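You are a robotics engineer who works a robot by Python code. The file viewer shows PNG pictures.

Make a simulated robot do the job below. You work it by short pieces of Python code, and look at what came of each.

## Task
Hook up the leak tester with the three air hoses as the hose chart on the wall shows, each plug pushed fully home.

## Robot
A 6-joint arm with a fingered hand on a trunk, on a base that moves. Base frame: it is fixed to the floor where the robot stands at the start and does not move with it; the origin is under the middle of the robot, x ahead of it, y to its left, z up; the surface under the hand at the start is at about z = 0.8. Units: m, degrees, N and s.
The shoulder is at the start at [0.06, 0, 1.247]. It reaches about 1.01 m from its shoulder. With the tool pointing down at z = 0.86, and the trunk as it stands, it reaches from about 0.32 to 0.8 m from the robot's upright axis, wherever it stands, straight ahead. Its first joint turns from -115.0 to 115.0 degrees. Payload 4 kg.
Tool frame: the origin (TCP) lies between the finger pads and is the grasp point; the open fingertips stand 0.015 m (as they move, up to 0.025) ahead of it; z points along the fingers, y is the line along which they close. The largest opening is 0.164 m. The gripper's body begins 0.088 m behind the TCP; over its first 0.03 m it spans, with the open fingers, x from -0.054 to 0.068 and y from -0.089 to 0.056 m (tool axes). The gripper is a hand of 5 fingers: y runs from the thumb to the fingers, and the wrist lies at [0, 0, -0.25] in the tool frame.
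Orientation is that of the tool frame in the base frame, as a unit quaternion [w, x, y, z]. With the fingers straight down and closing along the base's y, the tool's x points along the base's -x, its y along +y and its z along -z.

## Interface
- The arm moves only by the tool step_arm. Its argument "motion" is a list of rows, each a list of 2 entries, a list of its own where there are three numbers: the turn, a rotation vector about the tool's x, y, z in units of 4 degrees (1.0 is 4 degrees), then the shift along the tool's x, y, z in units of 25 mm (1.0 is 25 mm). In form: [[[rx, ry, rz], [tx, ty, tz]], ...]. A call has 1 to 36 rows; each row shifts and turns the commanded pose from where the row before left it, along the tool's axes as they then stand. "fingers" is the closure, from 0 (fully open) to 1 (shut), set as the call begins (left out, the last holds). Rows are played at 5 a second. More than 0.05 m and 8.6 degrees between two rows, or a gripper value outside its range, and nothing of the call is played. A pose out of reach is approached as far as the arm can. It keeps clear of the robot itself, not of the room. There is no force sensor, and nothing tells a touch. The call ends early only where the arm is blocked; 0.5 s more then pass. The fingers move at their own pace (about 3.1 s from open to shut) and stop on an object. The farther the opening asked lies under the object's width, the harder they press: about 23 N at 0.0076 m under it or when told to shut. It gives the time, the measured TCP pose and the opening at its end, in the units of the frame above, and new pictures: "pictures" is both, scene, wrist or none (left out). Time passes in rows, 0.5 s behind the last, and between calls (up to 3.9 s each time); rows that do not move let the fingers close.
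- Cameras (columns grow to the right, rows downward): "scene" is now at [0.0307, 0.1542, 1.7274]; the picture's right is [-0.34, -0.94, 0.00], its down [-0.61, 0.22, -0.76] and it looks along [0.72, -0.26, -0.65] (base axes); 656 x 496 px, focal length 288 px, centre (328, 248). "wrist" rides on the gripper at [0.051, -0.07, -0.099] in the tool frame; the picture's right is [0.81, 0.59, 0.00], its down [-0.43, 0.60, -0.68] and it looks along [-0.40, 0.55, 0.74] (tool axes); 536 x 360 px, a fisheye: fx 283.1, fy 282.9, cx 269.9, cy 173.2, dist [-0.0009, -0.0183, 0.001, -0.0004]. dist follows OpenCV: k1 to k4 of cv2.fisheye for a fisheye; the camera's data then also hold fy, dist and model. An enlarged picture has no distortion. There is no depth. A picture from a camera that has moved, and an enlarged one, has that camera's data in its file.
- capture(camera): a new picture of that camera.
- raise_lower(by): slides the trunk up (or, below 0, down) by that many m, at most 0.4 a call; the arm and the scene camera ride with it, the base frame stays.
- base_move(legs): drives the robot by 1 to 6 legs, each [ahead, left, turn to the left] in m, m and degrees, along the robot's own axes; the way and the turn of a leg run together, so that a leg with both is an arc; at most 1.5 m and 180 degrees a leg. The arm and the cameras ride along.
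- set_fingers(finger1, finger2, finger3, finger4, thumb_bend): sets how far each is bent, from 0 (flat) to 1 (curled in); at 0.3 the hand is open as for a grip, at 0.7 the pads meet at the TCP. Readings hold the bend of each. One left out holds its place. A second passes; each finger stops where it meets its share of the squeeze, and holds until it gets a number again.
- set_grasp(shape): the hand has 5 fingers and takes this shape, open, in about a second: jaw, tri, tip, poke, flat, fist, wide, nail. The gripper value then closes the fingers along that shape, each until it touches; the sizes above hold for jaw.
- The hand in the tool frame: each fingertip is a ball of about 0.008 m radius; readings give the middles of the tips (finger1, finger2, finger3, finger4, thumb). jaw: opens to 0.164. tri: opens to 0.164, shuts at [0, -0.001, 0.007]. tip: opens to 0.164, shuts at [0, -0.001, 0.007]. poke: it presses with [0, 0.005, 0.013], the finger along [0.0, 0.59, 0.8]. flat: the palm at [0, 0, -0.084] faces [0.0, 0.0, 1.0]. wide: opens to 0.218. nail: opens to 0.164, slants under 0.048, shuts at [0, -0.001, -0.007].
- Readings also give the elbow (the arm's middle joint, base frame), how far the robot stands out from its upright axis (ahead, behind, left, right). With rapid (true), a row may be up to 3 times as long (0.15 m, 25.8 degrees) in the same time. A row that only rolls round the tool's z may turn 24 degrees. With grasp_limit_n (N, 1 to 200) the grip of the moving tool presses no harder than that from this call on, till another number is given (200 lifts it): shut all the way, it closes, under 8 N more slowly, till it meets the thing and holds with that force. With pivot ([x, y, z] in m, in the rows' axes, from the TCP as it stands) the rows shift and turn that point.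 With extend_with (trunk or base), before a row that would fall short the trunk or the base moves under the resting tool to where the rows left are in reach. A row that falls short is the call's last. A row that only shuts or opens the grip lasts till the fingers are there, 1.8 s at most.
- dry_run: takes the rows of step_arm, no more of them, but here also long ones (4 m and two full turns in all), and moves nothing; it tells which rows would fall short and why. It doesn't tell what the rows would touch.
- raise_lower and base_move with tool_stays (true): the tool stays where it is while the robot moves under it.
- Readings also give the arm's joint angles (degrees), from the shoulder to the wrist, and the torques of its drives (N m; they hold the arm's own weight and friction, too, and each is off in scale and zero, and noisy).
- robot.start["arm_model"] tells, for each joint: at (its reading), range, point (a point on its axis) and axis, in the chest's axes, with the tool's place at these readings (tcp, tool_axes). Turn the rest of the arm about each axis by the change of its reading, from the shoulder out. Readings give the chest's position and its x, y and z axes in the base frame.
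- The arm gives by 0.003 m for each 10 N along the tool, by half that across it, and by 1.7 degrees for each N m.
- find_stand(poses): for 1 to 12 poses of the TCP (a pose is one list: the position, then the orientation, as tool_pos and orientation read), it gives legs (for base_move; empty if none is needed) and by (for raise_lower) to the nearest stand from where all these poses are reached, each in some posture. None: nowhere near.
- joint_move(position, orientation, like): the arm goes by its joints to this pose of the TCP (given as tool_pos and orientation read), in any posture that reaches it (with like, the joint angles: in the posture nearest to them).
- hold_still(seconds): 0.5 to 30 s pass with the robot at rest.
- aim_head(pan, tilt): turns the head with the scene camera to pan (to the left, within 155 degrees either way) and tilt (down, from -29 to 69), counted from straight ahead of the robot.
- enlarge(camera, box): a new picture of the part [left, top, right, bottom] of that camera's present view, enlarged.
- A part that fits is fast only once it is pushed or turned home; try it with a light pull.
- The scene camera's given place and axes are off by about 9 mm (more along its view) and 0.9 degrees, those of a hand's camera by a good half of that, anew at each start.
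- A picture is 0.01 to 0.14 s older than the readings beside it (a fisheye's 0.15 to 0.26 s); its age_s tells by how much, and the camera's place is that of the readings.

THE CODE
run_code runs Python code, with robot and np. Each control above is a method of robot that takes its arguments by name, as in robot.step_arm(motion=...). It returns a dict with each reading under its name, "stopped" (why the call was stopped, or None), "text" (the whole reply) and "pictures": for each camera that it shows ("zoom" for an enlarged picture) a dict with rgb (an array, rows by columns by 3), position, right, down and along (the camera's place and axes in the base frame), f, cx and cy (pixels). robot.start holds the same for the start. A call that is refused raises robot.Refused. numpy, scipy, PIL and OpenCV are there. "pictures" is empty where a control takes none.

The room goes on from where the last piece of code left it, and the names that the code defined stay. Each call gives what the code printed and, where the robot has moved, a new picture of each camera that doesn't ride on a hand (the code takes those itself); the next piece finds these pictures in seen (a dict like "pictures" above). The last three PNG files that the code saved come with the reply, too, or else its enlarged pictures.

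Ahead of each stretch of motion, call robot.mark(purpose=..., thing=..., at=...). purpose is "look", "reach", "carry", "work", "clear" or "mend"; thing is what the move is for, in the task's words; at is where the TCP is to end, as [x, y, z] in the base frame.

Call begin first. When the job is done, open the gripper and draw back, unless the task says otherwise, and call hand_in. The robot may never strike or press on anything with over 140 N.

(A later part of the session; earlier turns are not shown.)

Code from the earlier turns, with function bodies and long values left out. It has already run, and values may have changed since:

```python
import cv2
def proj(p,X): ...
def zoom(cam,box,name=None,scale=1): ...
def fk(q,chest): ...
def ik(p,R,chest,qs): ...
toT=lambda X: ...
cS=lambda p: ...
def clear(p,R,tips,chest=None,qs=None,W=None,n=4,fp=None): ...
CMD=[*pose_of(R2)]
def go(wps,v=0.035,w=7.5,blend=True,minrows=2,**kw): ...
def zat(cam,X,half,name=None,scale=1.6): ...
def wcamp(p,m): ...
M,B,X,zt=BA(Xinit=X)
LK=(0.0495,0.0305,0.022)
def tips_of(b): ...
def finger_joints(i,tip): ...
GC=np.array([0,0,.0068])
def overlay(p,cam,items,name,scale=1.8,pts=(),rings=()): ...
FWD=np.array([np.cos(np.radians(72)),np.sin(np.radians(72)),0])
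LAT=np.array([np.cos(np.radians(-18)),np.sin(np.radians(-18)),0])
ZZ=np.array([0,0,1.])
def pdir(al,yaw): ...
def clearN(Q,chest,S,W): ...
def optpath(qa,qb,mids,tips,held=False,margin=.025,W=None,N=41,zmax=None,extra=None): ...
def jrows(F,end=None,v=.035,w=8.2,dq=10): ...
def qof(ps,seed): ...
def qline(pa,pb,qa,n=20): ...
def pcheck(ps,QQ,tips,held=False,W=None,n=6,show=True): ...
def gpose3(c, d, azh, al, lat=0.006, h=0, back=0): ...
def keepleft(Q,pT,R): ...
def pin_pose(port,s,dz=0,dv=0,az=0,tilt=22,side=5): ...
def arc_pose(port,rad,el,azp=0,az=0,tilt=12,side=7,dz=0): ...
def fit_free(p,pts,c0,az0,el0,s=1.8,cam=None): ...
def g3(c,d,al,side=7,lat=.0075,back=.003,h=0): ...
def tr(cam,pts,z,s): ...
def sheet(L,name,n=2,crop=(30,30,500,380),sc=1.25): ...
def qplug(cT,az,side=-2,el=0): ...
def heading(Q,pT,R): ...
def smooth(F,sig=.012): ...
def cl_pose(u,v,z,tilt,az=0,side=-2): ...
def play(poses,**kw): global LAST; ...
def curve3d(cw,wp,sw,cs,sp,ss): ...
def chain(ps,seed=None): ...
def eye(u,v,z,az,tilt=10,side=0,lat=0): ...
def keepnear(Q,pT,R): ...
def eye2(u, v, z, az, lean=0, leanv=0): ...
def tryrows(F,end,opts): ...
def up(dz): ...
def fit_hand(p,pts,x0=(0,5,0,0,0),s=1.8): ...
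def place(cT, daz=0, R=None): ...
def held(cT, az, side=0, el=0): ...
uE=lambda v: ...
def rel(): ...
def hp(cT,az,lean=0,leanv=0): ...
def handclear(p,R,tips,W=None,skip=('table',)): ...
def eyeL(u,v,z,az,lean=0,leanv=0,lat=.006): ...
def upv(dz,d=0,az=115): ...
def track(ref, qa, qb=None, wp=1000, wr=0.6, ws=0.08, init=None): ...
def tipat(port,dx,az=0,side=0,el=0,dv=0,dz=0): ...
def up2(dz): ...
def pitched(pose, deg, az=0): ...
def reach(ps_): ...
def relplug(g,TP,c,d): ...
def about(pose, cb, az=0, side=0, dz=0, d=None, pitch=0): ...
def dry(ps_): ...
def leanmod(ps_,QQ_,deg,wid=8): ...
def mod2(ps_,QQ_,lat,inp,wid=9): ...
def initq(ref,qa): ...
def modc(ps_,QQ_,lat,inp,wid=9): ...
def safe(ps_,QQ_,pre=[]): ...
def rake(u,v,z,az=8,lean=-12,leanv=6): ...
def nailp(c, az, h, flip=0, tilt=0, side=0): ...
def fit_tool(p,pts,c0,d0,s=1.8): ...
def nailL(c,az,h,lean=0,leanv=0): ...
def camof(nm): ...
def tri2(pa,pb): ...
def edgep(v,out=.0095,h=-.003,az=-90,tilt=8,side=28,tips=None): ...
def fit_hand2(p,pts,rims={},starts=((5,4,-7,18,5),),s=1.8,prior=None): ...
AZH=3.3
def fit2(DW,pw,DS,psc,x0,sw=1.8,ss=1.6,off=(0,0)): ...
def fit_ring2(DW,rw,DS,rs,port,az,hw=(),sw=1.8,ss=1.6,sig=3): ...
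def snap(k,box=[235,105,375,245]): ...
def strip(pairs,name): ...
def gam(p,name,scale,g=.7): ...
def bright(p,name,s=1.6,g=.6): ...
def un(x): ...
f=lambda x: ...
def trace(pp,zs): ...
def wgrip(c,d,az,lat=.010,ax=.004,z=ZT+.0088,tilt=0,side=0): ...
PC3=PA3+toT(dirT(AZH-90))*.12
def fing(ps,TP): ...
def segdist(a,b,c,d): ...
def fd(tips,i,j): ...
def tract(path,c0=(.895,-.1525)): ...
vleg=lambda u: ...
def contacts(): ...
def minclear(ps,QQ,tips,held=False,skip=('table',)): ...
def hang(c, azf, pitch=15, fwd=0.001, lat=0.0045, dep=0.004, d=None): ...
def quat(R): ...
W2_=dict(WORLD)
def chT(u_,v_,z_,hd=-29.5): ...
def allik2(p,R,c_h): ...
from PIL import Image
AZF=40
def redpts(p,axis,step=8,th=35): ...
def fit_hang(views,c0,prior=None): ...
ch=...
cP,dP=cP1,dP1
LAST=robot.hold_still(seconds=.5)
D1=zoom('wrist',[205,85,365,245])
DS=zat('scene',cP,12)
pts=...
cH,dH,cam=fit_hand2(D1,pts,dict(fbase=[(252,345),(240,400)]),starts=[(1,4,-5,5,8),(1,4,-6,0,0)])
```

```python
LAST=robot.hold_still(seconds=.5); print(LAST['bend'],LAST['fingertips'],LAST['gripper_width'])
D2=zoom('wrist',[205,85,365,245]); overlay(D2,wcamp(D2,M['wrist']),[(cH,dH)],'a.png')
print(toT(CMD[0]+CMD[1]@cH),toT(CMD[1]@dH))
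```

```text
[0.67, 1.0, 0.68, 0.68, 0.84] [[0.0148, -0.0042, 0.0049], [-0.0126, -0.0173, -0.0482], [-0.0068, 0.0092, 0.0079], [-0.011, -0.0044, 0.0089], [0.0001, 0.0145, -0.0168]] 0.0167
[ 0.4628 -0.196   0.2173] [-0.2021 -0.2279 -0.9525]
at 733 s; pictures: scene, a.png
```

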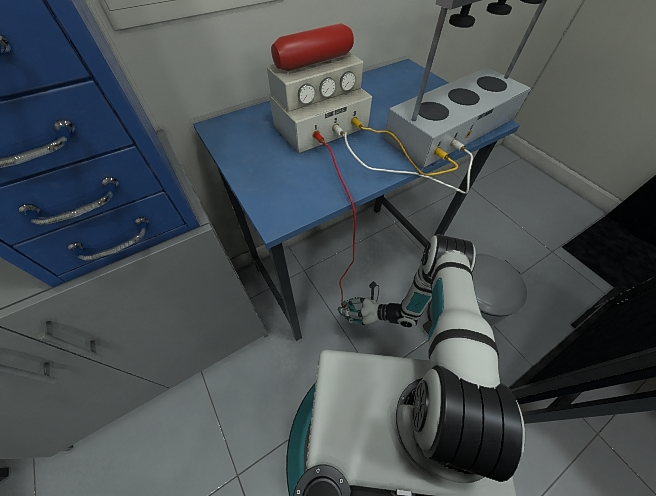

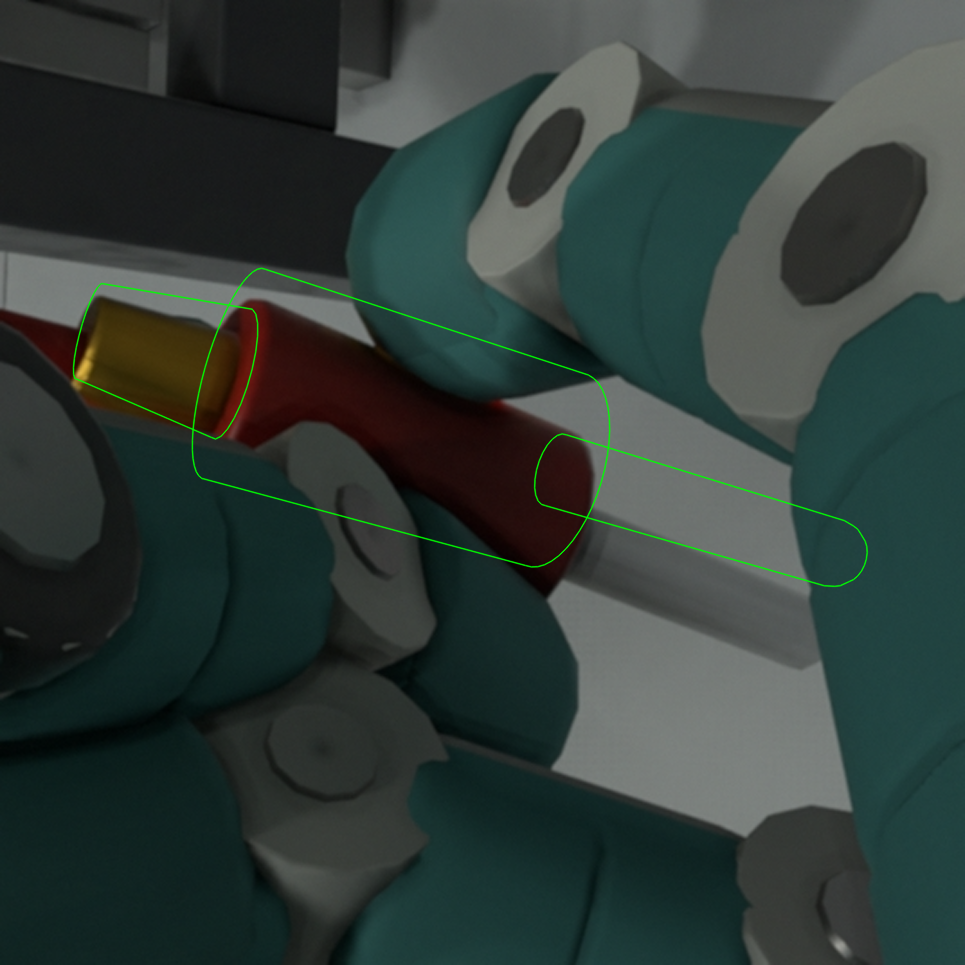

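```python
ims=[]
for i in range(8):
    LAST=robot.hold_still(seconds=.5); print(LAST['time'],LAST['bend'],(np.array(LAST['fingertips'])*1000).round(1)[[0,2,3,4]].tolist())
    p=zoom('wrist',[205,105,365,225]); ims.append(p)
tile=[cv2.resize(np.asarray(p['rgb']).astype(np.uint8),(400,300),interpolation=cv2.INTER_AREA) for p in ims]
im=np.concatenate([np.concatenate(tile[k*4:k*4+4],1) for k in range(2)],0); Image.fromarray((255*(im/255.)**.7).astype(np.uint8)).save('a.png')
```

```text
733.7 [0.65, 1.0, 0.68, 0.67, 0.84] [[17.1, -4.4, 7.1], [-6.8, 9.2, 7.9], [-11.0, -4.4, 8.9], [0.1, 14.5, -16.8]]
734.5 [0.66, 1.0, 0.68, 0.67, 0.86] [[15.0, -4.7, 6.9], [-5.8, 9.3, 7.4], [-11.0, -4.4, 8.9], [0.2, 13.6, -13.9]]
735.2 [0.66, 1.0, 0.68, 0.67, 0.85] [[14.8, -4.4, 5.9], [-5.8, 9.3, 7.4], [-11.0, -4.4, 8.9], [-0.5, 13.3, -20.5]]
736.0 [0.65, 1.0, 0.68, 0.67, 0.86] [[16.5, -5.6, 6.9], [-5.8, 9.3, 7.4], [-11.0, -4.4, 8.9], [0.6, 14.2, -13.4]]
736.7 [0.67, 1.0, 0.68, 0.67, 0.84] [[15.0, -5.5, 6.1], [-5.8, 9.3, 7.4], [-11.0, -4.4, 8.9], [0.5, 14.8, -15.6]]
737.2 [0.65, 1.0, 0.68, 0.67, 0.85] [[15.3, -4.3, 7.3], [-6.0, 8.7, 7.4], [-11.0, -4.4, 8.9], [0.8, 13.7, -16.0]]
738.0 [0.67, 1.0, 0.68, 0.67, 0.84] [[15.0, -5.5, 6.2], [-6.0, 8.7, 7.4], [-11.0, -4.4, 8.9], [0.8, 13.7, -16.0]]
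738.8 [0.65, 1.0, 0.68, 0.67, 0.86] [[15.8, -4.9, 7.2], [-6.0, 8.7, 7.4], [-11.0, -4.4, 8.9], [0.1, 14.7, -16.2]]
at 739 s; pictures: scene, a.png
```

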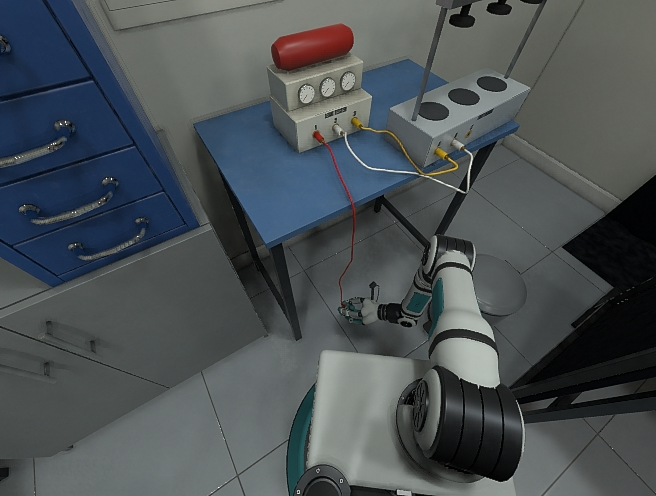

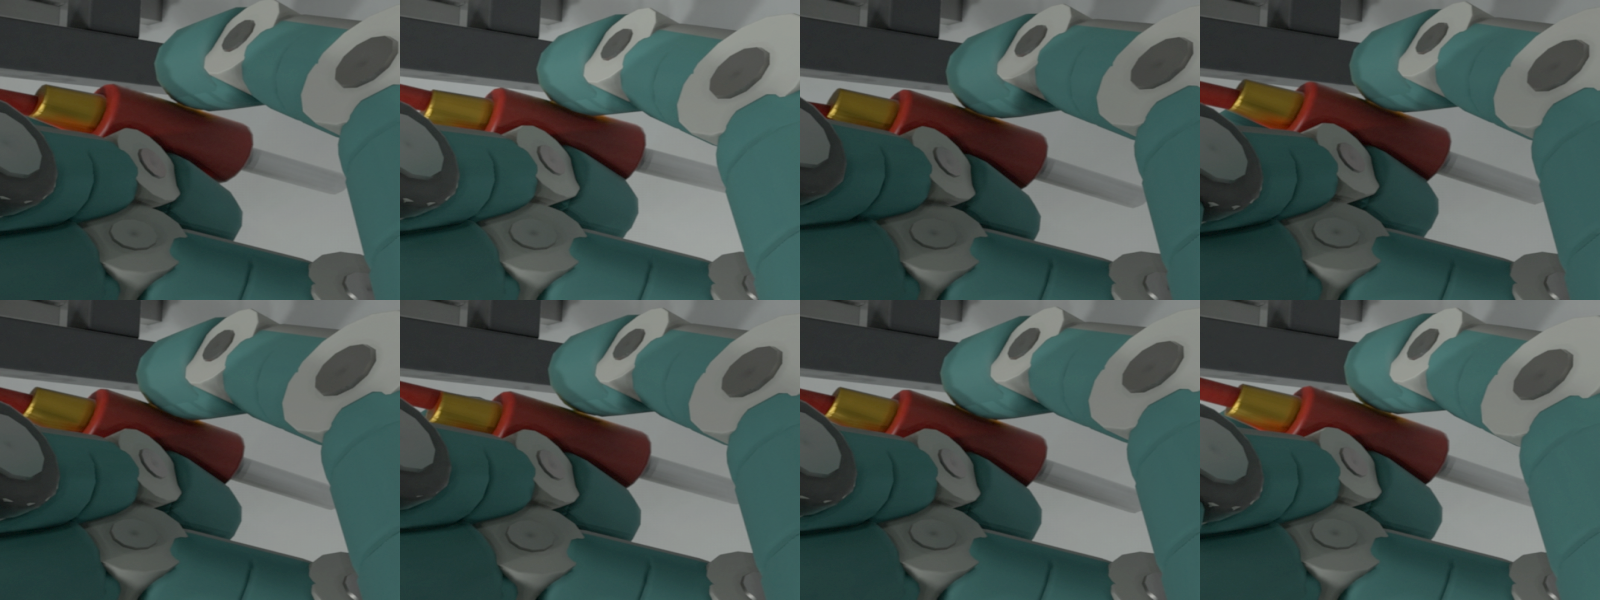

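```python
g=hang(toT(cP),AZF,d=dP,dep=.0003,lat=.0098,fwd=.0005,pitch=16)
robot.mark(purpose='mend',thing='red hose, free plug: regrip at the fingertips',at=g[0].tolist())
LAST=robot.set_fingers(finger1=.59,thumb_bend=.88); print(LAST['bend'])
r=go([g],v=.002)
LAST=robot.hold_still(seconds=3); print(LAST['bend'],LAST['fingertips'])
cH=CMD[1].T@(cP-CMD[0]); dH=CMD[1].T@dP
D1=zoom('wrist',[205,85,365,245]); overlay(D1,wcamp(D1,M['wrist']),[(cH,dH)],'a.png')
DS=zat('scene',cP,12); overlay(DS,cS(DS),[(cP,dP)],'b.png',scale=1.6,pts=[CMD[0]+CMD[1]@np.array(t) for t in LAST['fingertips']])
```

```text
[0.59, 1.0, 0.69, 0.68, 0.87]
t 741.6 stop None T [ 0.4561 -0.1914  0.2197] err(mm,T) [ 0.1  1.5 -1.3] rot [ 0.1 -0.4 -0.2] w 0.0301 q [9.8, 99.5, 0.0, 83.2, 92.0, 65.6, 23.2] tau [1.49, -20.72, 2.03, -1.28, -0.01, 1.3, -0.3]
[0.59, 1.0, 0.69, 0.68, 0.86] [[0.0292, -0.0086, 0.0062], [-0.0127, -0.0158, -0.049], [-0.006, 0.0087, 0.0074], [-0.011, -0.0044, 0.0089], [-0.0002, 0.0163, -0.017]]
at 745 s; pictures: scene, a.png, b.png
```

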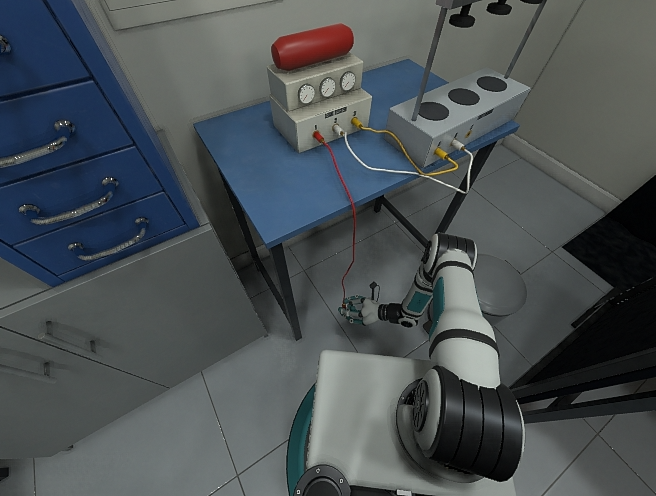

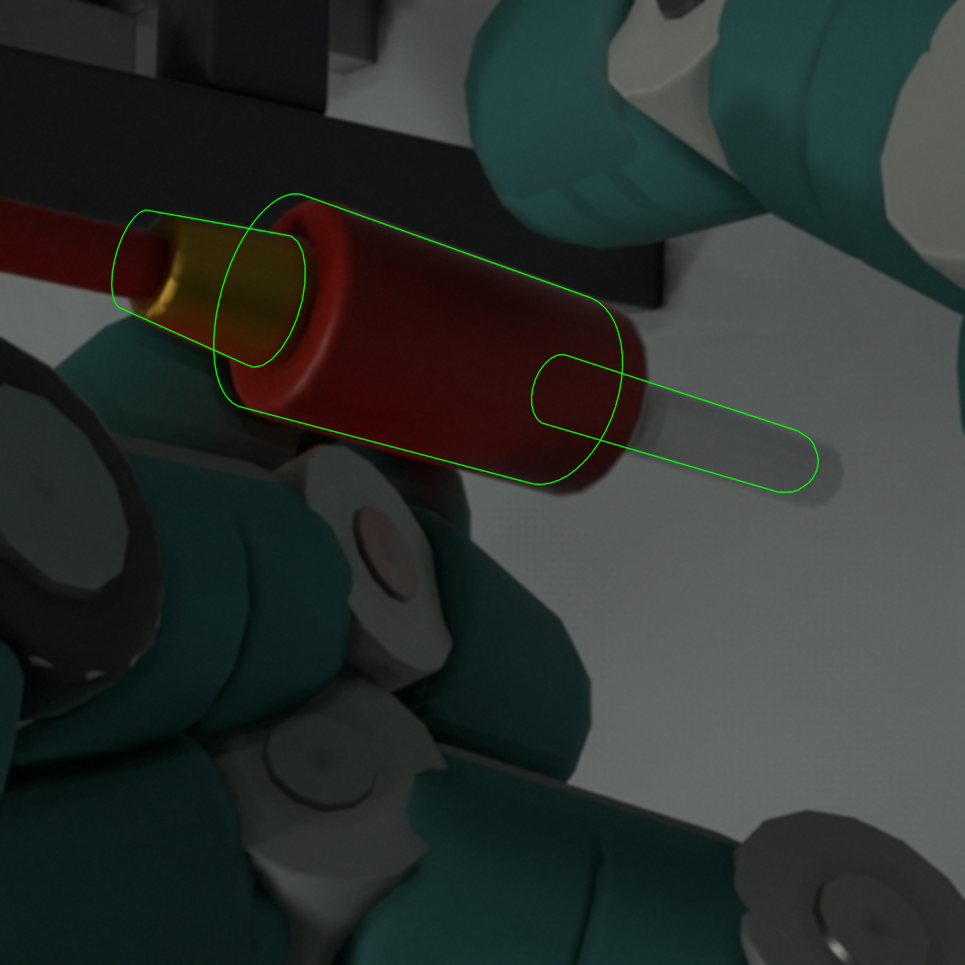

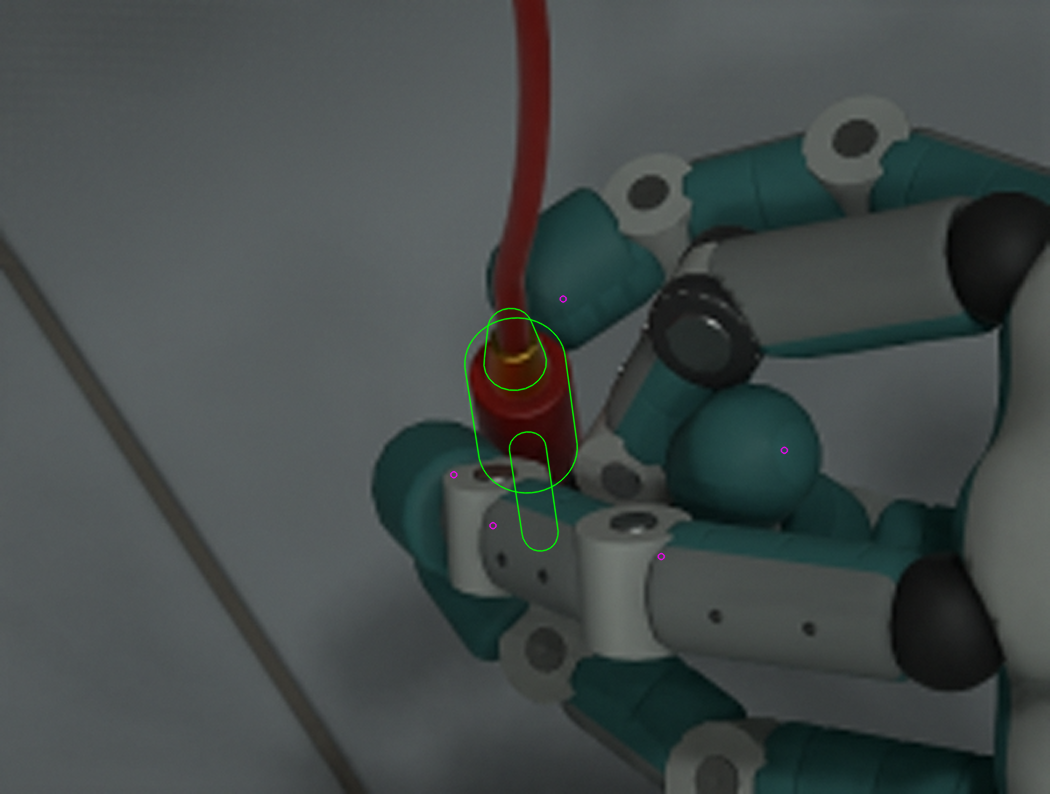

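```python
ims=[]
for i in range(6):
    LAST=robot.hold_still(seconds=.5); ims.append(zoom('wrist',[205,85,365,245]))
def redc(p):
    a=np.asarray(p['rgb']).astype(float); m=(a[...,0]>2.2*a[...,1])&(a[...,0]>25); m[:,:190]=0; yy,xx=np.nonzero(m); return round(xx.mean()*1.8,1),round(yy.mean()*1.8,1),len(xx)
print([redc(p) for p in ims])
D1=ims[-1]; gam(D1,'a.png',1.8,.7)
DS=zat('scene',cP,12); gam(DS,'b.png',1.6,.7)
```

```text
[(np.float64(475.5), np.float64(365.9), 17006), (np.float64(475.0), np.float64(365.4), 16866), (np.float64(475.1), np.float64(365.9), 16933), (np.float64(474.8), np.float64(365.4), 16852), (np.float64(475.4), np.float64(366.0), 16995), (np.float64(475.2), np.float64(365.4), 16934)]
at 748 s; pictures: scene, a.png, b.png
```

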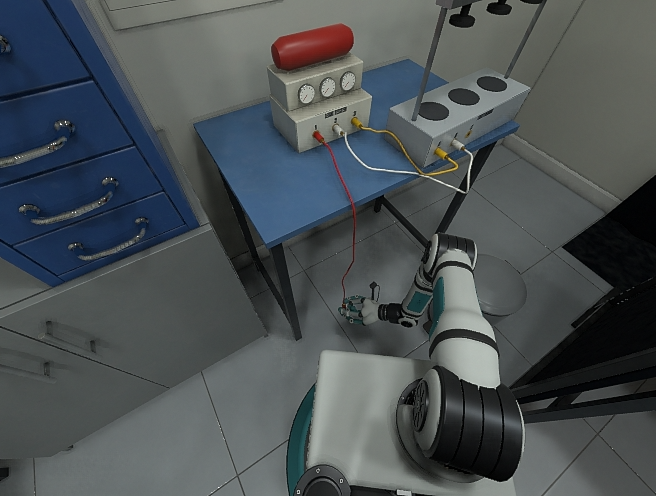

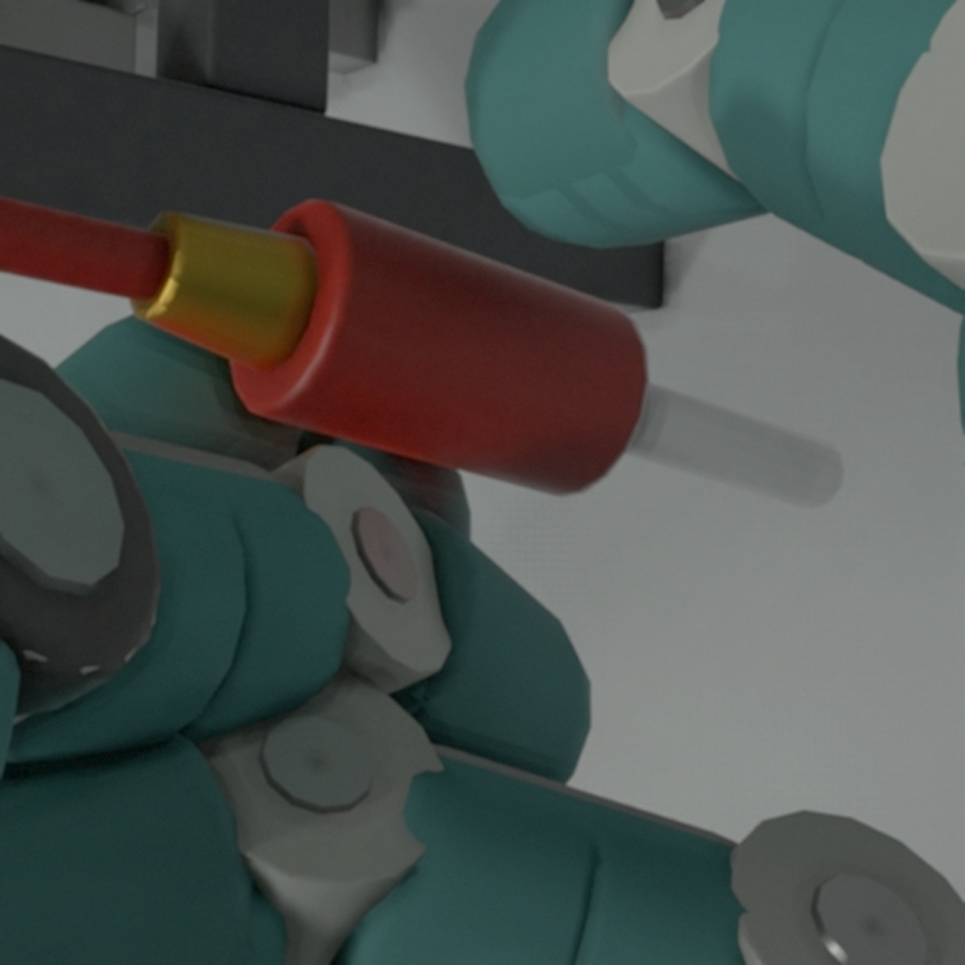

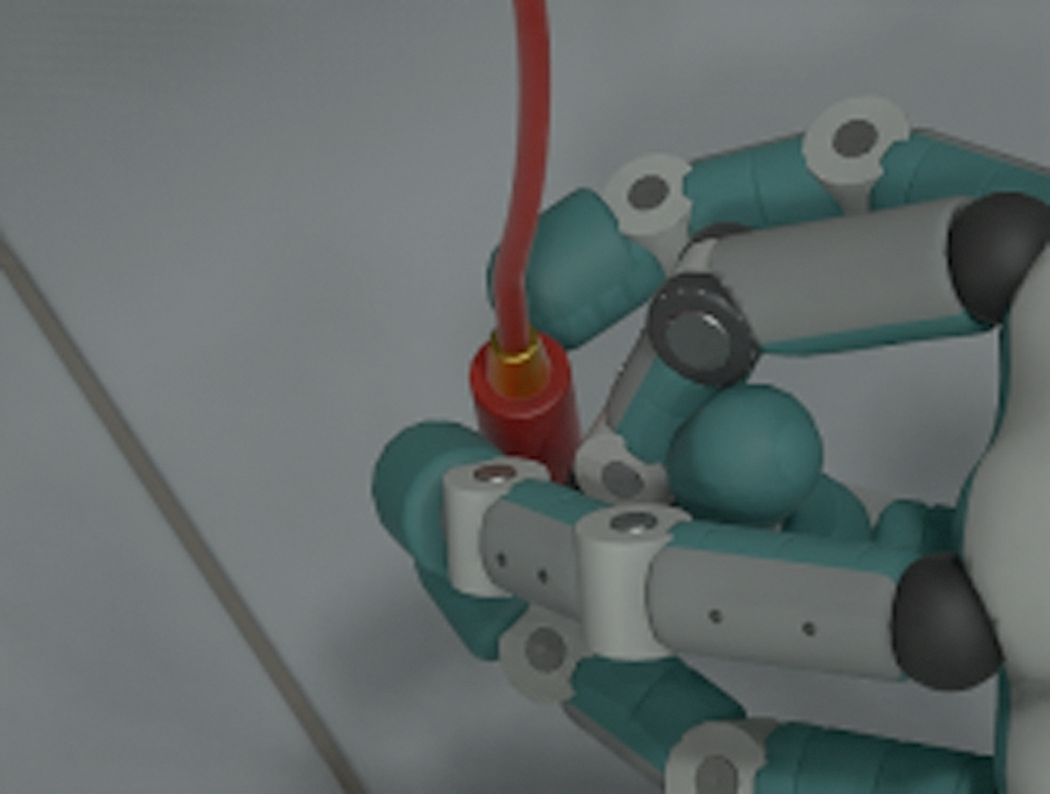

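```python
pw_=dict(bar=[(316,200),(290,208),(272,229),(380,223),(480,260),(580,294),(618,308),(640,335),(647,385),(630,445),(600,480),(570,493),(480,474),(380,448),(290,425),(252,413),(233,385)],pin=[(665,388),(740,414),(825,444),(843,475),(828,502),(805,506),(720,479),(640,457)],fer=[(168,213),(230,223),(290,235),(133,310),(180,335),(225,358),(150,230)])
ps_=dict(bar=[(471,380),(477,412),(569,370),(575,410),(580,440),(482,349),(556,343)],fer=[(490,380),(492,345),(537,338),(548,370),(520,397)])
cH,dH,cam=fit_hand2(D1,pw_,dict(fbase=[(316,270),(300,335),(275,365)]),starts=[(1,10,-3,15,4)]); rel()
for off in[(-10,4),(0,0)]:
    c2,d2=fit2(D1,pw_,DS,ps_,[1,10,-3,15,4],off=off)
overlay(D1,cam,[(cH,dH)],'a.png')
JJ=[CMD[0]+CMD[1]@j for i in(0,3,4) for j in finger_joints(i,LAST['fingertips'][i])[1:]]
overlay(DS,cS(DS),[(CMD[0]+CMD[1]@cH,CMD[1]@dH)],'b.png',scale=1.6,pts=JJ)
cs=cS(DS); P0=CMD[0]+CMD[1]@cH
for nm,v_ in(('FWD',FWD),('LAT',LAT),('Z',ZZ)): print(nm,((proj(cs,P0+CMD[1]@v_*.001)-proj(cs,P0))*1.6).round(1))
```

```text
[ 1.2 11.3 -2.5 15.1  4.2] cost 17.1
maxres 3.3
0 axial 1.5 lat 19.0 out 1.5 dist 19.2
2 axial 4.4 lat -20.0 out 1.9 dist 20.1
3 axial -8.8 lat -19.8 out 6.8 dist 20.9
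4 axial 6.2 lat -16.2 out -22.2 dist 28.5
fwd,left,out,alpha,yaw,px [ 1.2 11.4 -2.7 15.6  3.9 -8.2  9.7] sd [0.1 0.2 0.3 0.3 0.2 1.4 1.8] maxres 2.1
fwd,left,out,alpha,yaw,px [ 1.3 11.4 -2.5 15.5  4.  -7.6  9.7] sd [0.2 0.2 0.3 0.3 0.2 1.5 1.8] maxres 2.4
FWD [2.  3.9]
LAT [ 1.9 -5.3]
Z [-5.8 -0.5]
at 748 s; pictures: a.png, b.png
```

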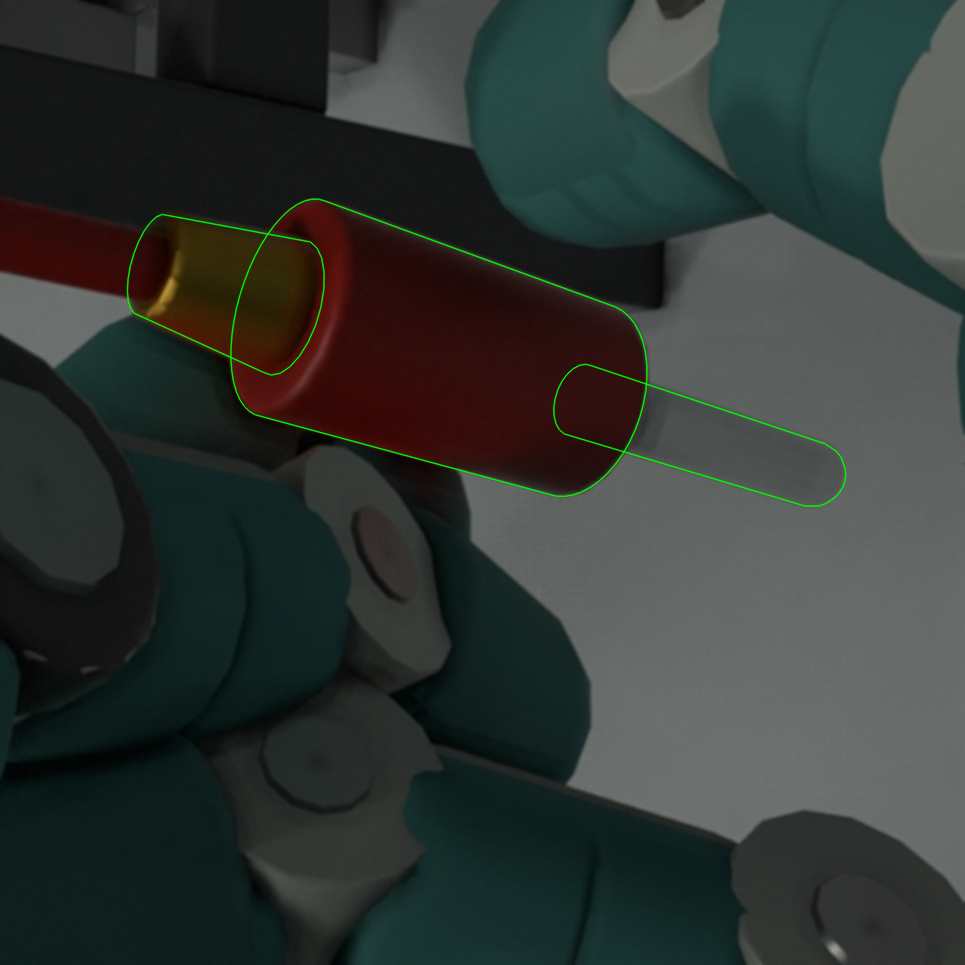

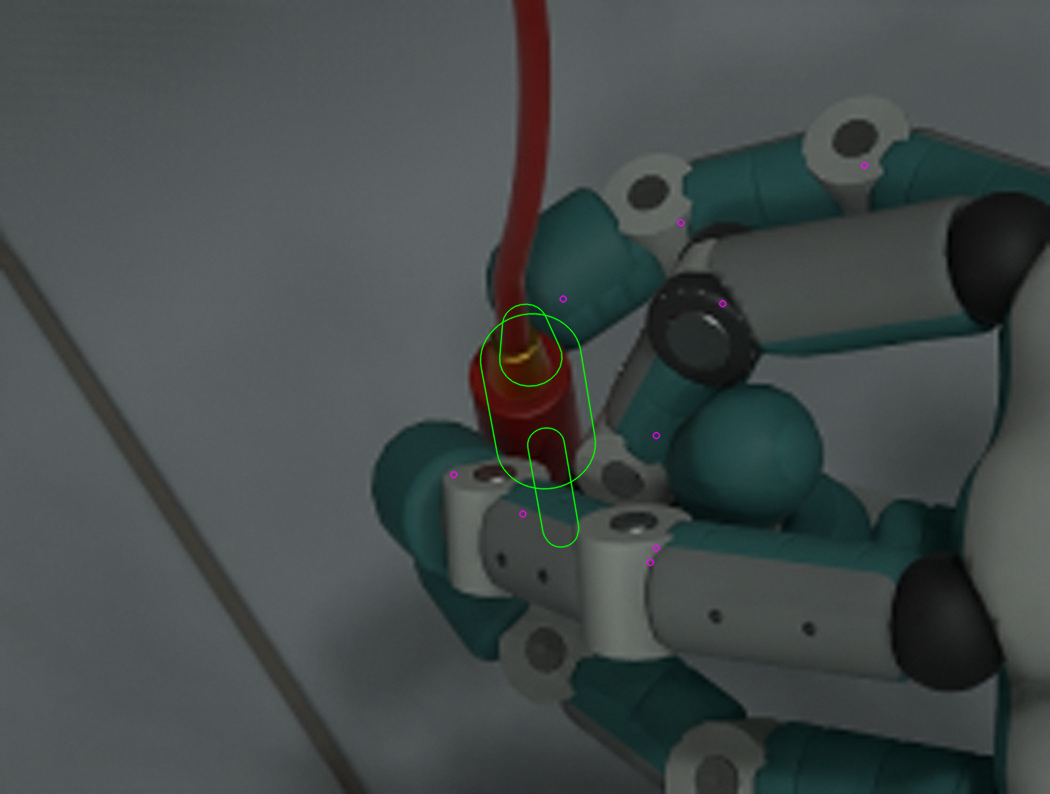

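```python
cP=CMD[0]+CMD[1]@cH; dP=CMD[1]@dH
g=hang(toT(cP),AZF,d=dP,dep=-.0002,lat=.009,fwd=.0005,pitch=15.1); print(toT(g[0]-CMD[0])*1000)
r=go([g],v=.002)
D0=zoom('wrist',[205,85,365,245]); overlay(D0,wcamp(D0,M['wrist']),[(CMD[1].T@(cP-CMD[0]),CMD[1].T@dP)],'c.png')
LAST=robot.set_fingers(finger1=.652); print(LAST['bend'],LAST['fingertips'])
ims=[]
for i in range(4):
    LAST=robot.hold_still(seconds=.5); print(LAST['time'],LAST['bend'],(np.array(LAST['fingertips'])*1000).round(1)[[0,2,3,4]].tolist()); ims.append(zoom('wrist',[205,85,365,245]))
print([redc(p) for p in ims])
cH=GC+FWD*.0005+LAT*.0055; dH=pdir(15,4)
D1=ims[-1]; overlay(D1,wcamp(D1,M['wrist']),[(cH,dH)],'a.png')
DS=zat('scene',cP,12); overlay(DS,cS(DS),[(CMD[0]+CMD[1]@cH,CMD[1]@dH)],'b.png',scale=1.6)
```

```text
[-0.7002 -3.5083  0.1328]
t 748.5 stop None T [ 0.4565 -0.1956  0.2195] err(mm,T) [ 1.1  0.8 -1.6] rot [ 0.2 -0.3 -0.2] w 0.0304 q [10.3, 99.5, 0.0, 82.9, 91.3, 65.5, 23.6] tau [1.35, -21.39, 2.03, -1.56, 0.09, 1.35, -0.31]
[0.65, 1.0, 0.67, 0.67, 0.85] [[0.0168, -0.005, 0.0072], [-0.0128, -0.0172, -0.0494], [-0.0088, 0.0099, 0.0079], [-0.0121, -0.0034, 0.0081], [0.0002, 0.0151, -0.0163]]
750.3 [0.64, 1.0, 0.7, 0.69, 0.87] [[20.6, -6.9, 7.0], [-4.0, 7.9, 6.3], [-8.8, -4.0, 5.3], [0.2, 15.1, -16.3]]
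751.0 [0.63, 1.0, 0.7, 0.7, 0.88] [[20.9, -6.8, 8.5], [-2.9, 8.0, 5.7], [-7.5, -4.3, 6.1], [-0.4, 16.2, -18.1]]
751.5 [0.63, 1.0, 0.7, 0.7, 0.87] [[20.9, -6.8, 8.5], [-2.9, 8.0, 5.7], [-7.5, -4.3, 6.1], [-0.4, 16.2, -18.1]]
752.0 [0.63, 1.0, 0.7, 0.7, 0.85] [[20.9, -6.8, 8.5], [-2.9, 8.0, 5.7], [-7.5, -4.3, 6.1], [-0.4, 16.2, -18.1]]
[(np.float64(454.5), np.float64(405.1), 9775), (np.float64(460.5), np.float64(377.3), 12487), (np.float64(460.4), np.float64(375.9), 12614), (np.float64(460.8), np.float64(376.2), 12586)]
at 752 s; pictures: scene, c.png, a.png, b.png
```

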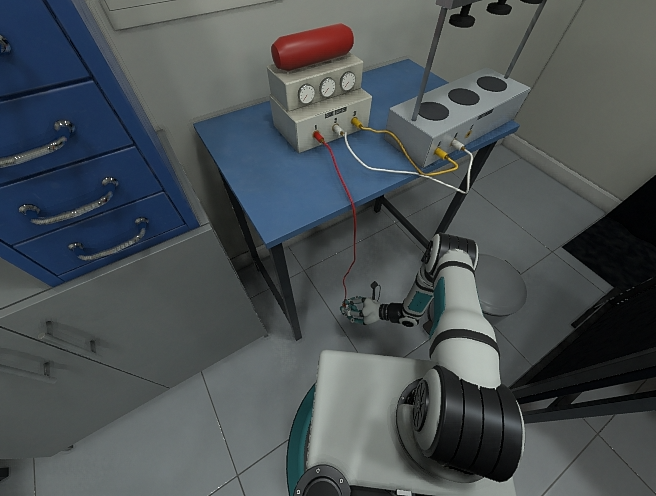

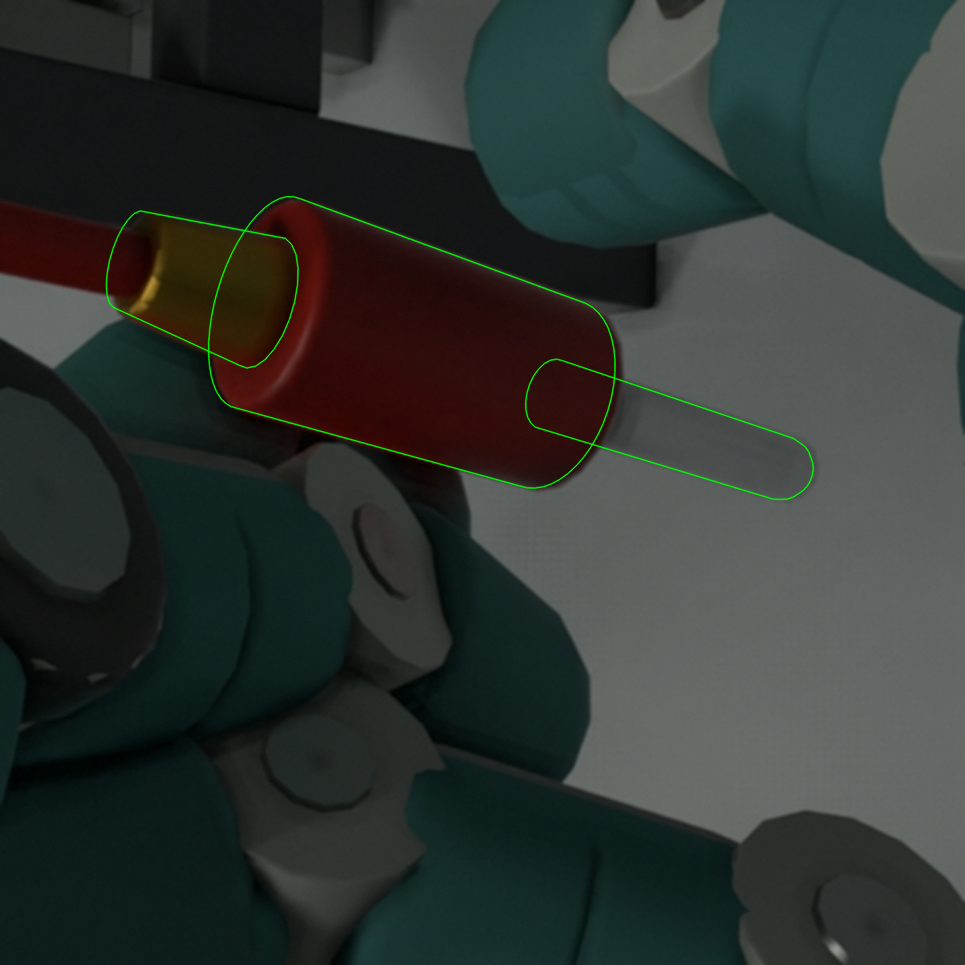

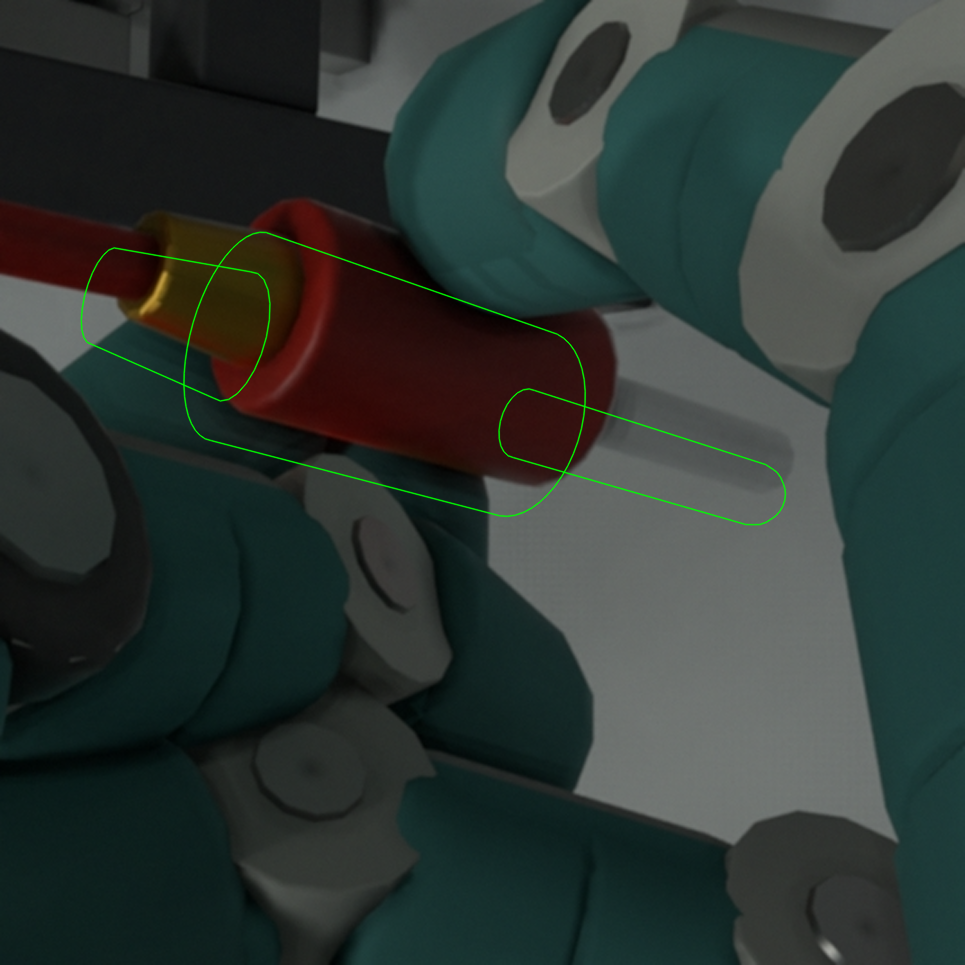

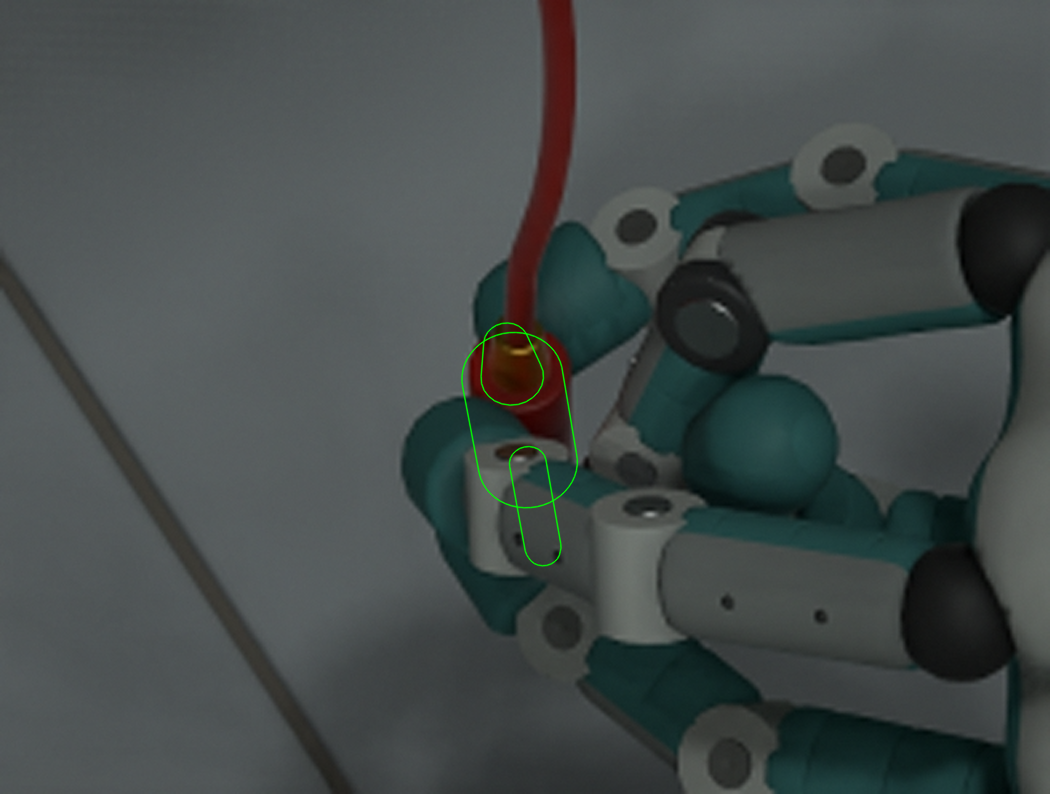

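```python
pw_=dict(bar=[(303,198),(275,206),(252,227),(360,215),(395,227),(595,311),(612,340),(617,375),(603,430),(575,470),(540,485),(480,474),(380,448),(290,424),(240,408),(213,372)],pin=[(635,380),(700,403),(778,431),(794,458),(780,487),(755,490),(690,470),(615,448)],fer=[(160,211),(210,219),(255,228),(119,303),(165,333),(210,357),(138,228)])
cH,dH,cam=fit_hand2(D1,pw_,dict(fbase=[(302,285),(285,335)]),starts=[(1,8,0,18,4)]); rel(); overlay(D1,cam,[(cH,dH)],'a.png')
HT=[np.array(t) for t in LAST['fingertips']]
c0_=chT(.0705,-.1072,1.3672,-29.5)
for nm,c_h in(('old base',c0_),('here',(ch[0]*[1,1,0]+[0,0,1.3676],ch[1])),('here low',(ch[0]*[1,1,0]+[0,0,1.25],ch[1]))):
    for dx in(-.02,.0135):
        g=tipat(PC3,dx,AZH,0); q_,e=ik(*g,c_h,[17,71,0,88,15,19,-53]); print(nm,dx,q_.round(0),round(e,4),clear(*g,HT,c_h,q_,n=4)[2])
    for s_ in(.056,.008):
        g=pin_pose(PC3,s_,az=AZH,tilt=22,side=0); q_,e=ik(*g,c_h,[17,71,0,88,45,19,-83]); print(nm,'pin',s_,q_.round(0),round(e,4))
```

```text
[ 0.4  9.8 -0.7 18.6  1.6] cost 21.3
maxres 4.1
0 axial 0.8 lat 12.2 out 2.2 dist 12.4
2 axial 5.5 lat -15.1 out -2.1 dist 15.3
3 axial -6.8 lat -15.4 out 2.2 dist 15.5
4 axial 6.0 lat -15.3 out -26.1 dist 31.6
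old base -0.02 [  25.   69.    0.   94.   64.   19. -107.] 0.0 [('f1/plugB', 30), ('f2/head', 46), ('f3/head', 48), ('f3/table', 51)]
old base 0.0135 [  22.   70.    0.   91.   60.   19. -100.] 0.0 [('f2/head', 12), ('f3/head', 15), ('f5/head', 18), ('f1/plugB', 19)]
old base pin 0.056 [  26.   69.    0.   96.   76.   21. -103.] 0.0
old base pin 0.008 [ 21.  70.   0.  92.  72.  20. -94.] 0.0
here -0.02 [ 21.  77.   0.  72.  39.  27. -77.] 0.0 [('f1/plugB', 30), ('f2/head', 46), ('f3/head', 48), ('f3/table', 51)]
here 0.0135 [ 18.  79.   0.  68.  36.  28. -71.] 0.0 [('f2/head', 12), ('f3/head', 15), ('f5/head', 18), ('f1/plugB', 19)]
here pin 0.056 [ 22.  76.   0.  75.  49.  26. -71.] 0.0
here pin 0.008 [ 18.  79.   0.  69.  44.  27. -62.] 0.0
here low -0.02 [ 21.  61.   0.  84.  34.  31. -71.] 0.0 [('f1/plugB', 30), ('f2/head', 46), ('f3/head', 48), ('f3/table', 51)]
here low 0.0135 [ 18.  63.   0.  80.  32.  32. -66.] 0.0 [('f2/head', 12), ('f3/head', 15), ('f5/head', 18), ('f1/plugB', 19)]
here low pin 0.056 [ 22.  60.   0.  87.  43.  29. -64.] 0.0
here low pin 0.008 [ 18.  63.   0.  81.  39.  30. -56.] 0.0
at 752 s; pictures: a.png
```

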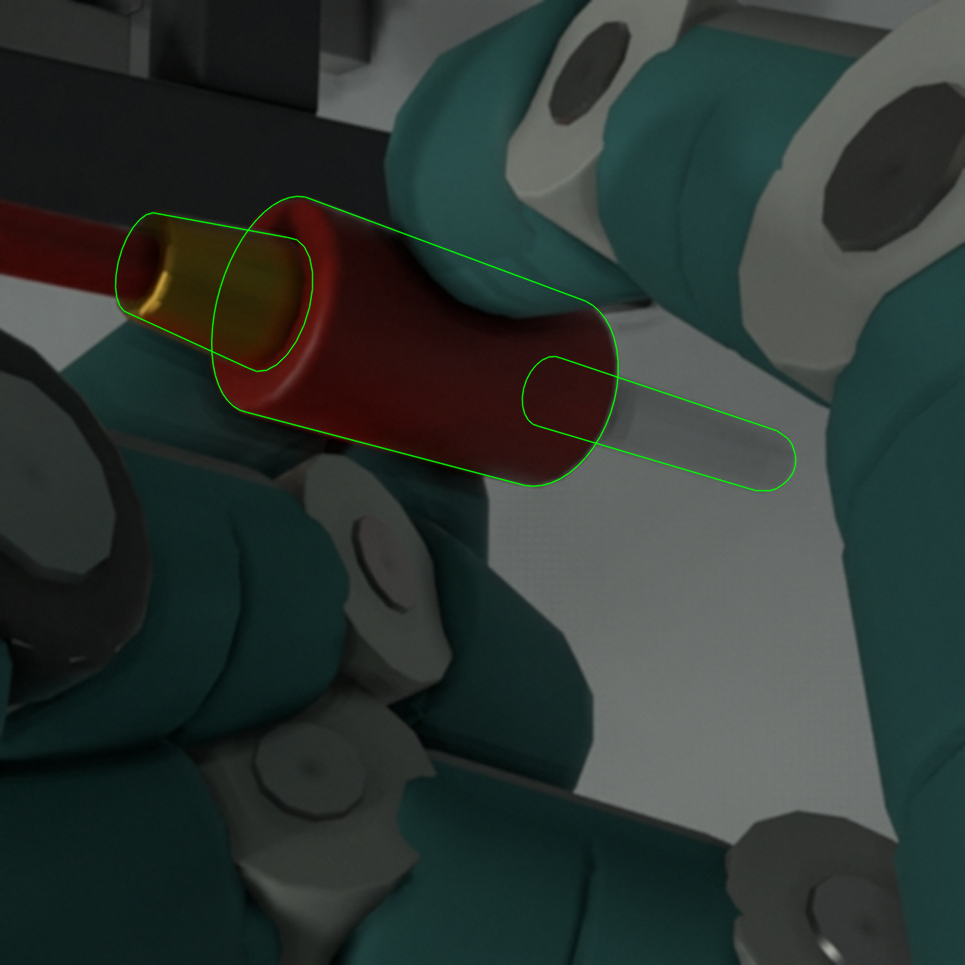

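```python
def plugq(q,c_h):
    p,R,pts_,_=fk(q,c_h); c=toT(p+R@cH); d=toT(R@dH); return c.round(3).tolist(),round(np.degrees(np.arctan2(d[1],d[0]))),round(np.degrees(np.arcsin(d[2]))),'wrist',toT(pts_[5]).round(2).tolist(),'cam',toT(p+R@np.array([.056,-.077,-.107])).round(2).tolist()
chU=(ch[0]+[0,0,.4],ch[1])
qa=np.array(LAST['joint angles']); qC,e=ik(*tipat(PC3,-.02,AZH,0),chU,[21,61,0,84,34,31,-71]); print(qC.round(0))
for s_ in np.linspace(0,1,6): print(round(s_,1),plugq(qa+(qC-qa)*s_,ch))
for cT,az,side,el in[((.39,-.30,.31),-100,40,-40),((.36,-.34,.32),-90,25,-25),((.33,-.38,.33),-80,15,-15)]:
    g=held(cT,az,side,el); q_,e=ik(*g,ch,(qa+qC)/2); print(cT,q_.round(0),round(e,4),plugq(q_,ch)[3:])
    print('   ',[clear(g[0]+[0,0,dz],g[1],HT,(ch[0]+[0,0,dz],ch[1]),q_,W=W2_,n=1)[2][0] for dz in(0,.1,.2,.3,.4)])
```

```text
[ 21.  58.   0.  86.  32.  32. -70.]
0.0 ([0.465, -0.199, 0.216], 174, -82, 'wrist', [0.28, -0.35, 0.32], 'cam', [0.45, -0.31, 0.31])
0.2 ([0.472, -0.252, 0.248], -73, -67, 'wrist', [0.32, -0.41, 0.38], 'cam', [0.47, -0.32, 0.37])
0.4 ([0.471, -0.317, 0.282], -54, -42, 'wrist', [0.34, -0.46, 0.45], 'cam', [0.46, -0.34, 0.42])
0.6 ([0.462, -0.393, 0.321], -38, -20, 'wrist', [0.35, -0.51, 0.52], 'cam', [0.43, -0.37, 0.46])
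0.8 ([0.448, -0.478, 0.372], -19, -4, 'wrist', [0.35, -0.55, 0.6], 'cam', [0.38, -0.42, 0.49])
1.0 ([0.429, -0.568, 0.439], 3, 0, 'wrist', [0.35, -0.58, 0.68], 'cam', [0.34, -0.5, 0.53])
(0.39, -0.3, 0.31) [ 16.  71.   0. 120. 126.  46. -44.] 0.0 ('wrist', [0.22, -0.32, 0.5], 'cam', [0.38, -0.3, 0.45])
    [('elbow/yl1', 88), ('fore/yl1', 103), ('cam/apron', 95), ('cam/wh1', 64), ('f1/wh1', 54)]
(0.36, -0.34, 0.32) [ 16.  62.   0. 121. 122.  25. -57.] 0.0 ('wrist', [0.25, -0.36, 0.55], 'cam', [0.38, -0.31, 0.46])
    [('fore/wh1', 86), ('fore/wh1', 95), ('wrist/wh1', 91), ('palm/wh1', 56), ('f1/wh1', 45)]
(0.33, -0.38, 0.33) [ 17.  58.   0. 121. 129.  14. -79.] 0.0 ('wrist', [0.26, -0.37, 0.58], 'cam', [0.36, -0.32, 0.45])
    [('fore/wh1', 82), ('fore/wh1', 85), ('palm/wh1', 69), ('palm/wh1', 45), ('f1/wh1', 46)]
at 752 s; pictures: none, as the robot has not moved
```

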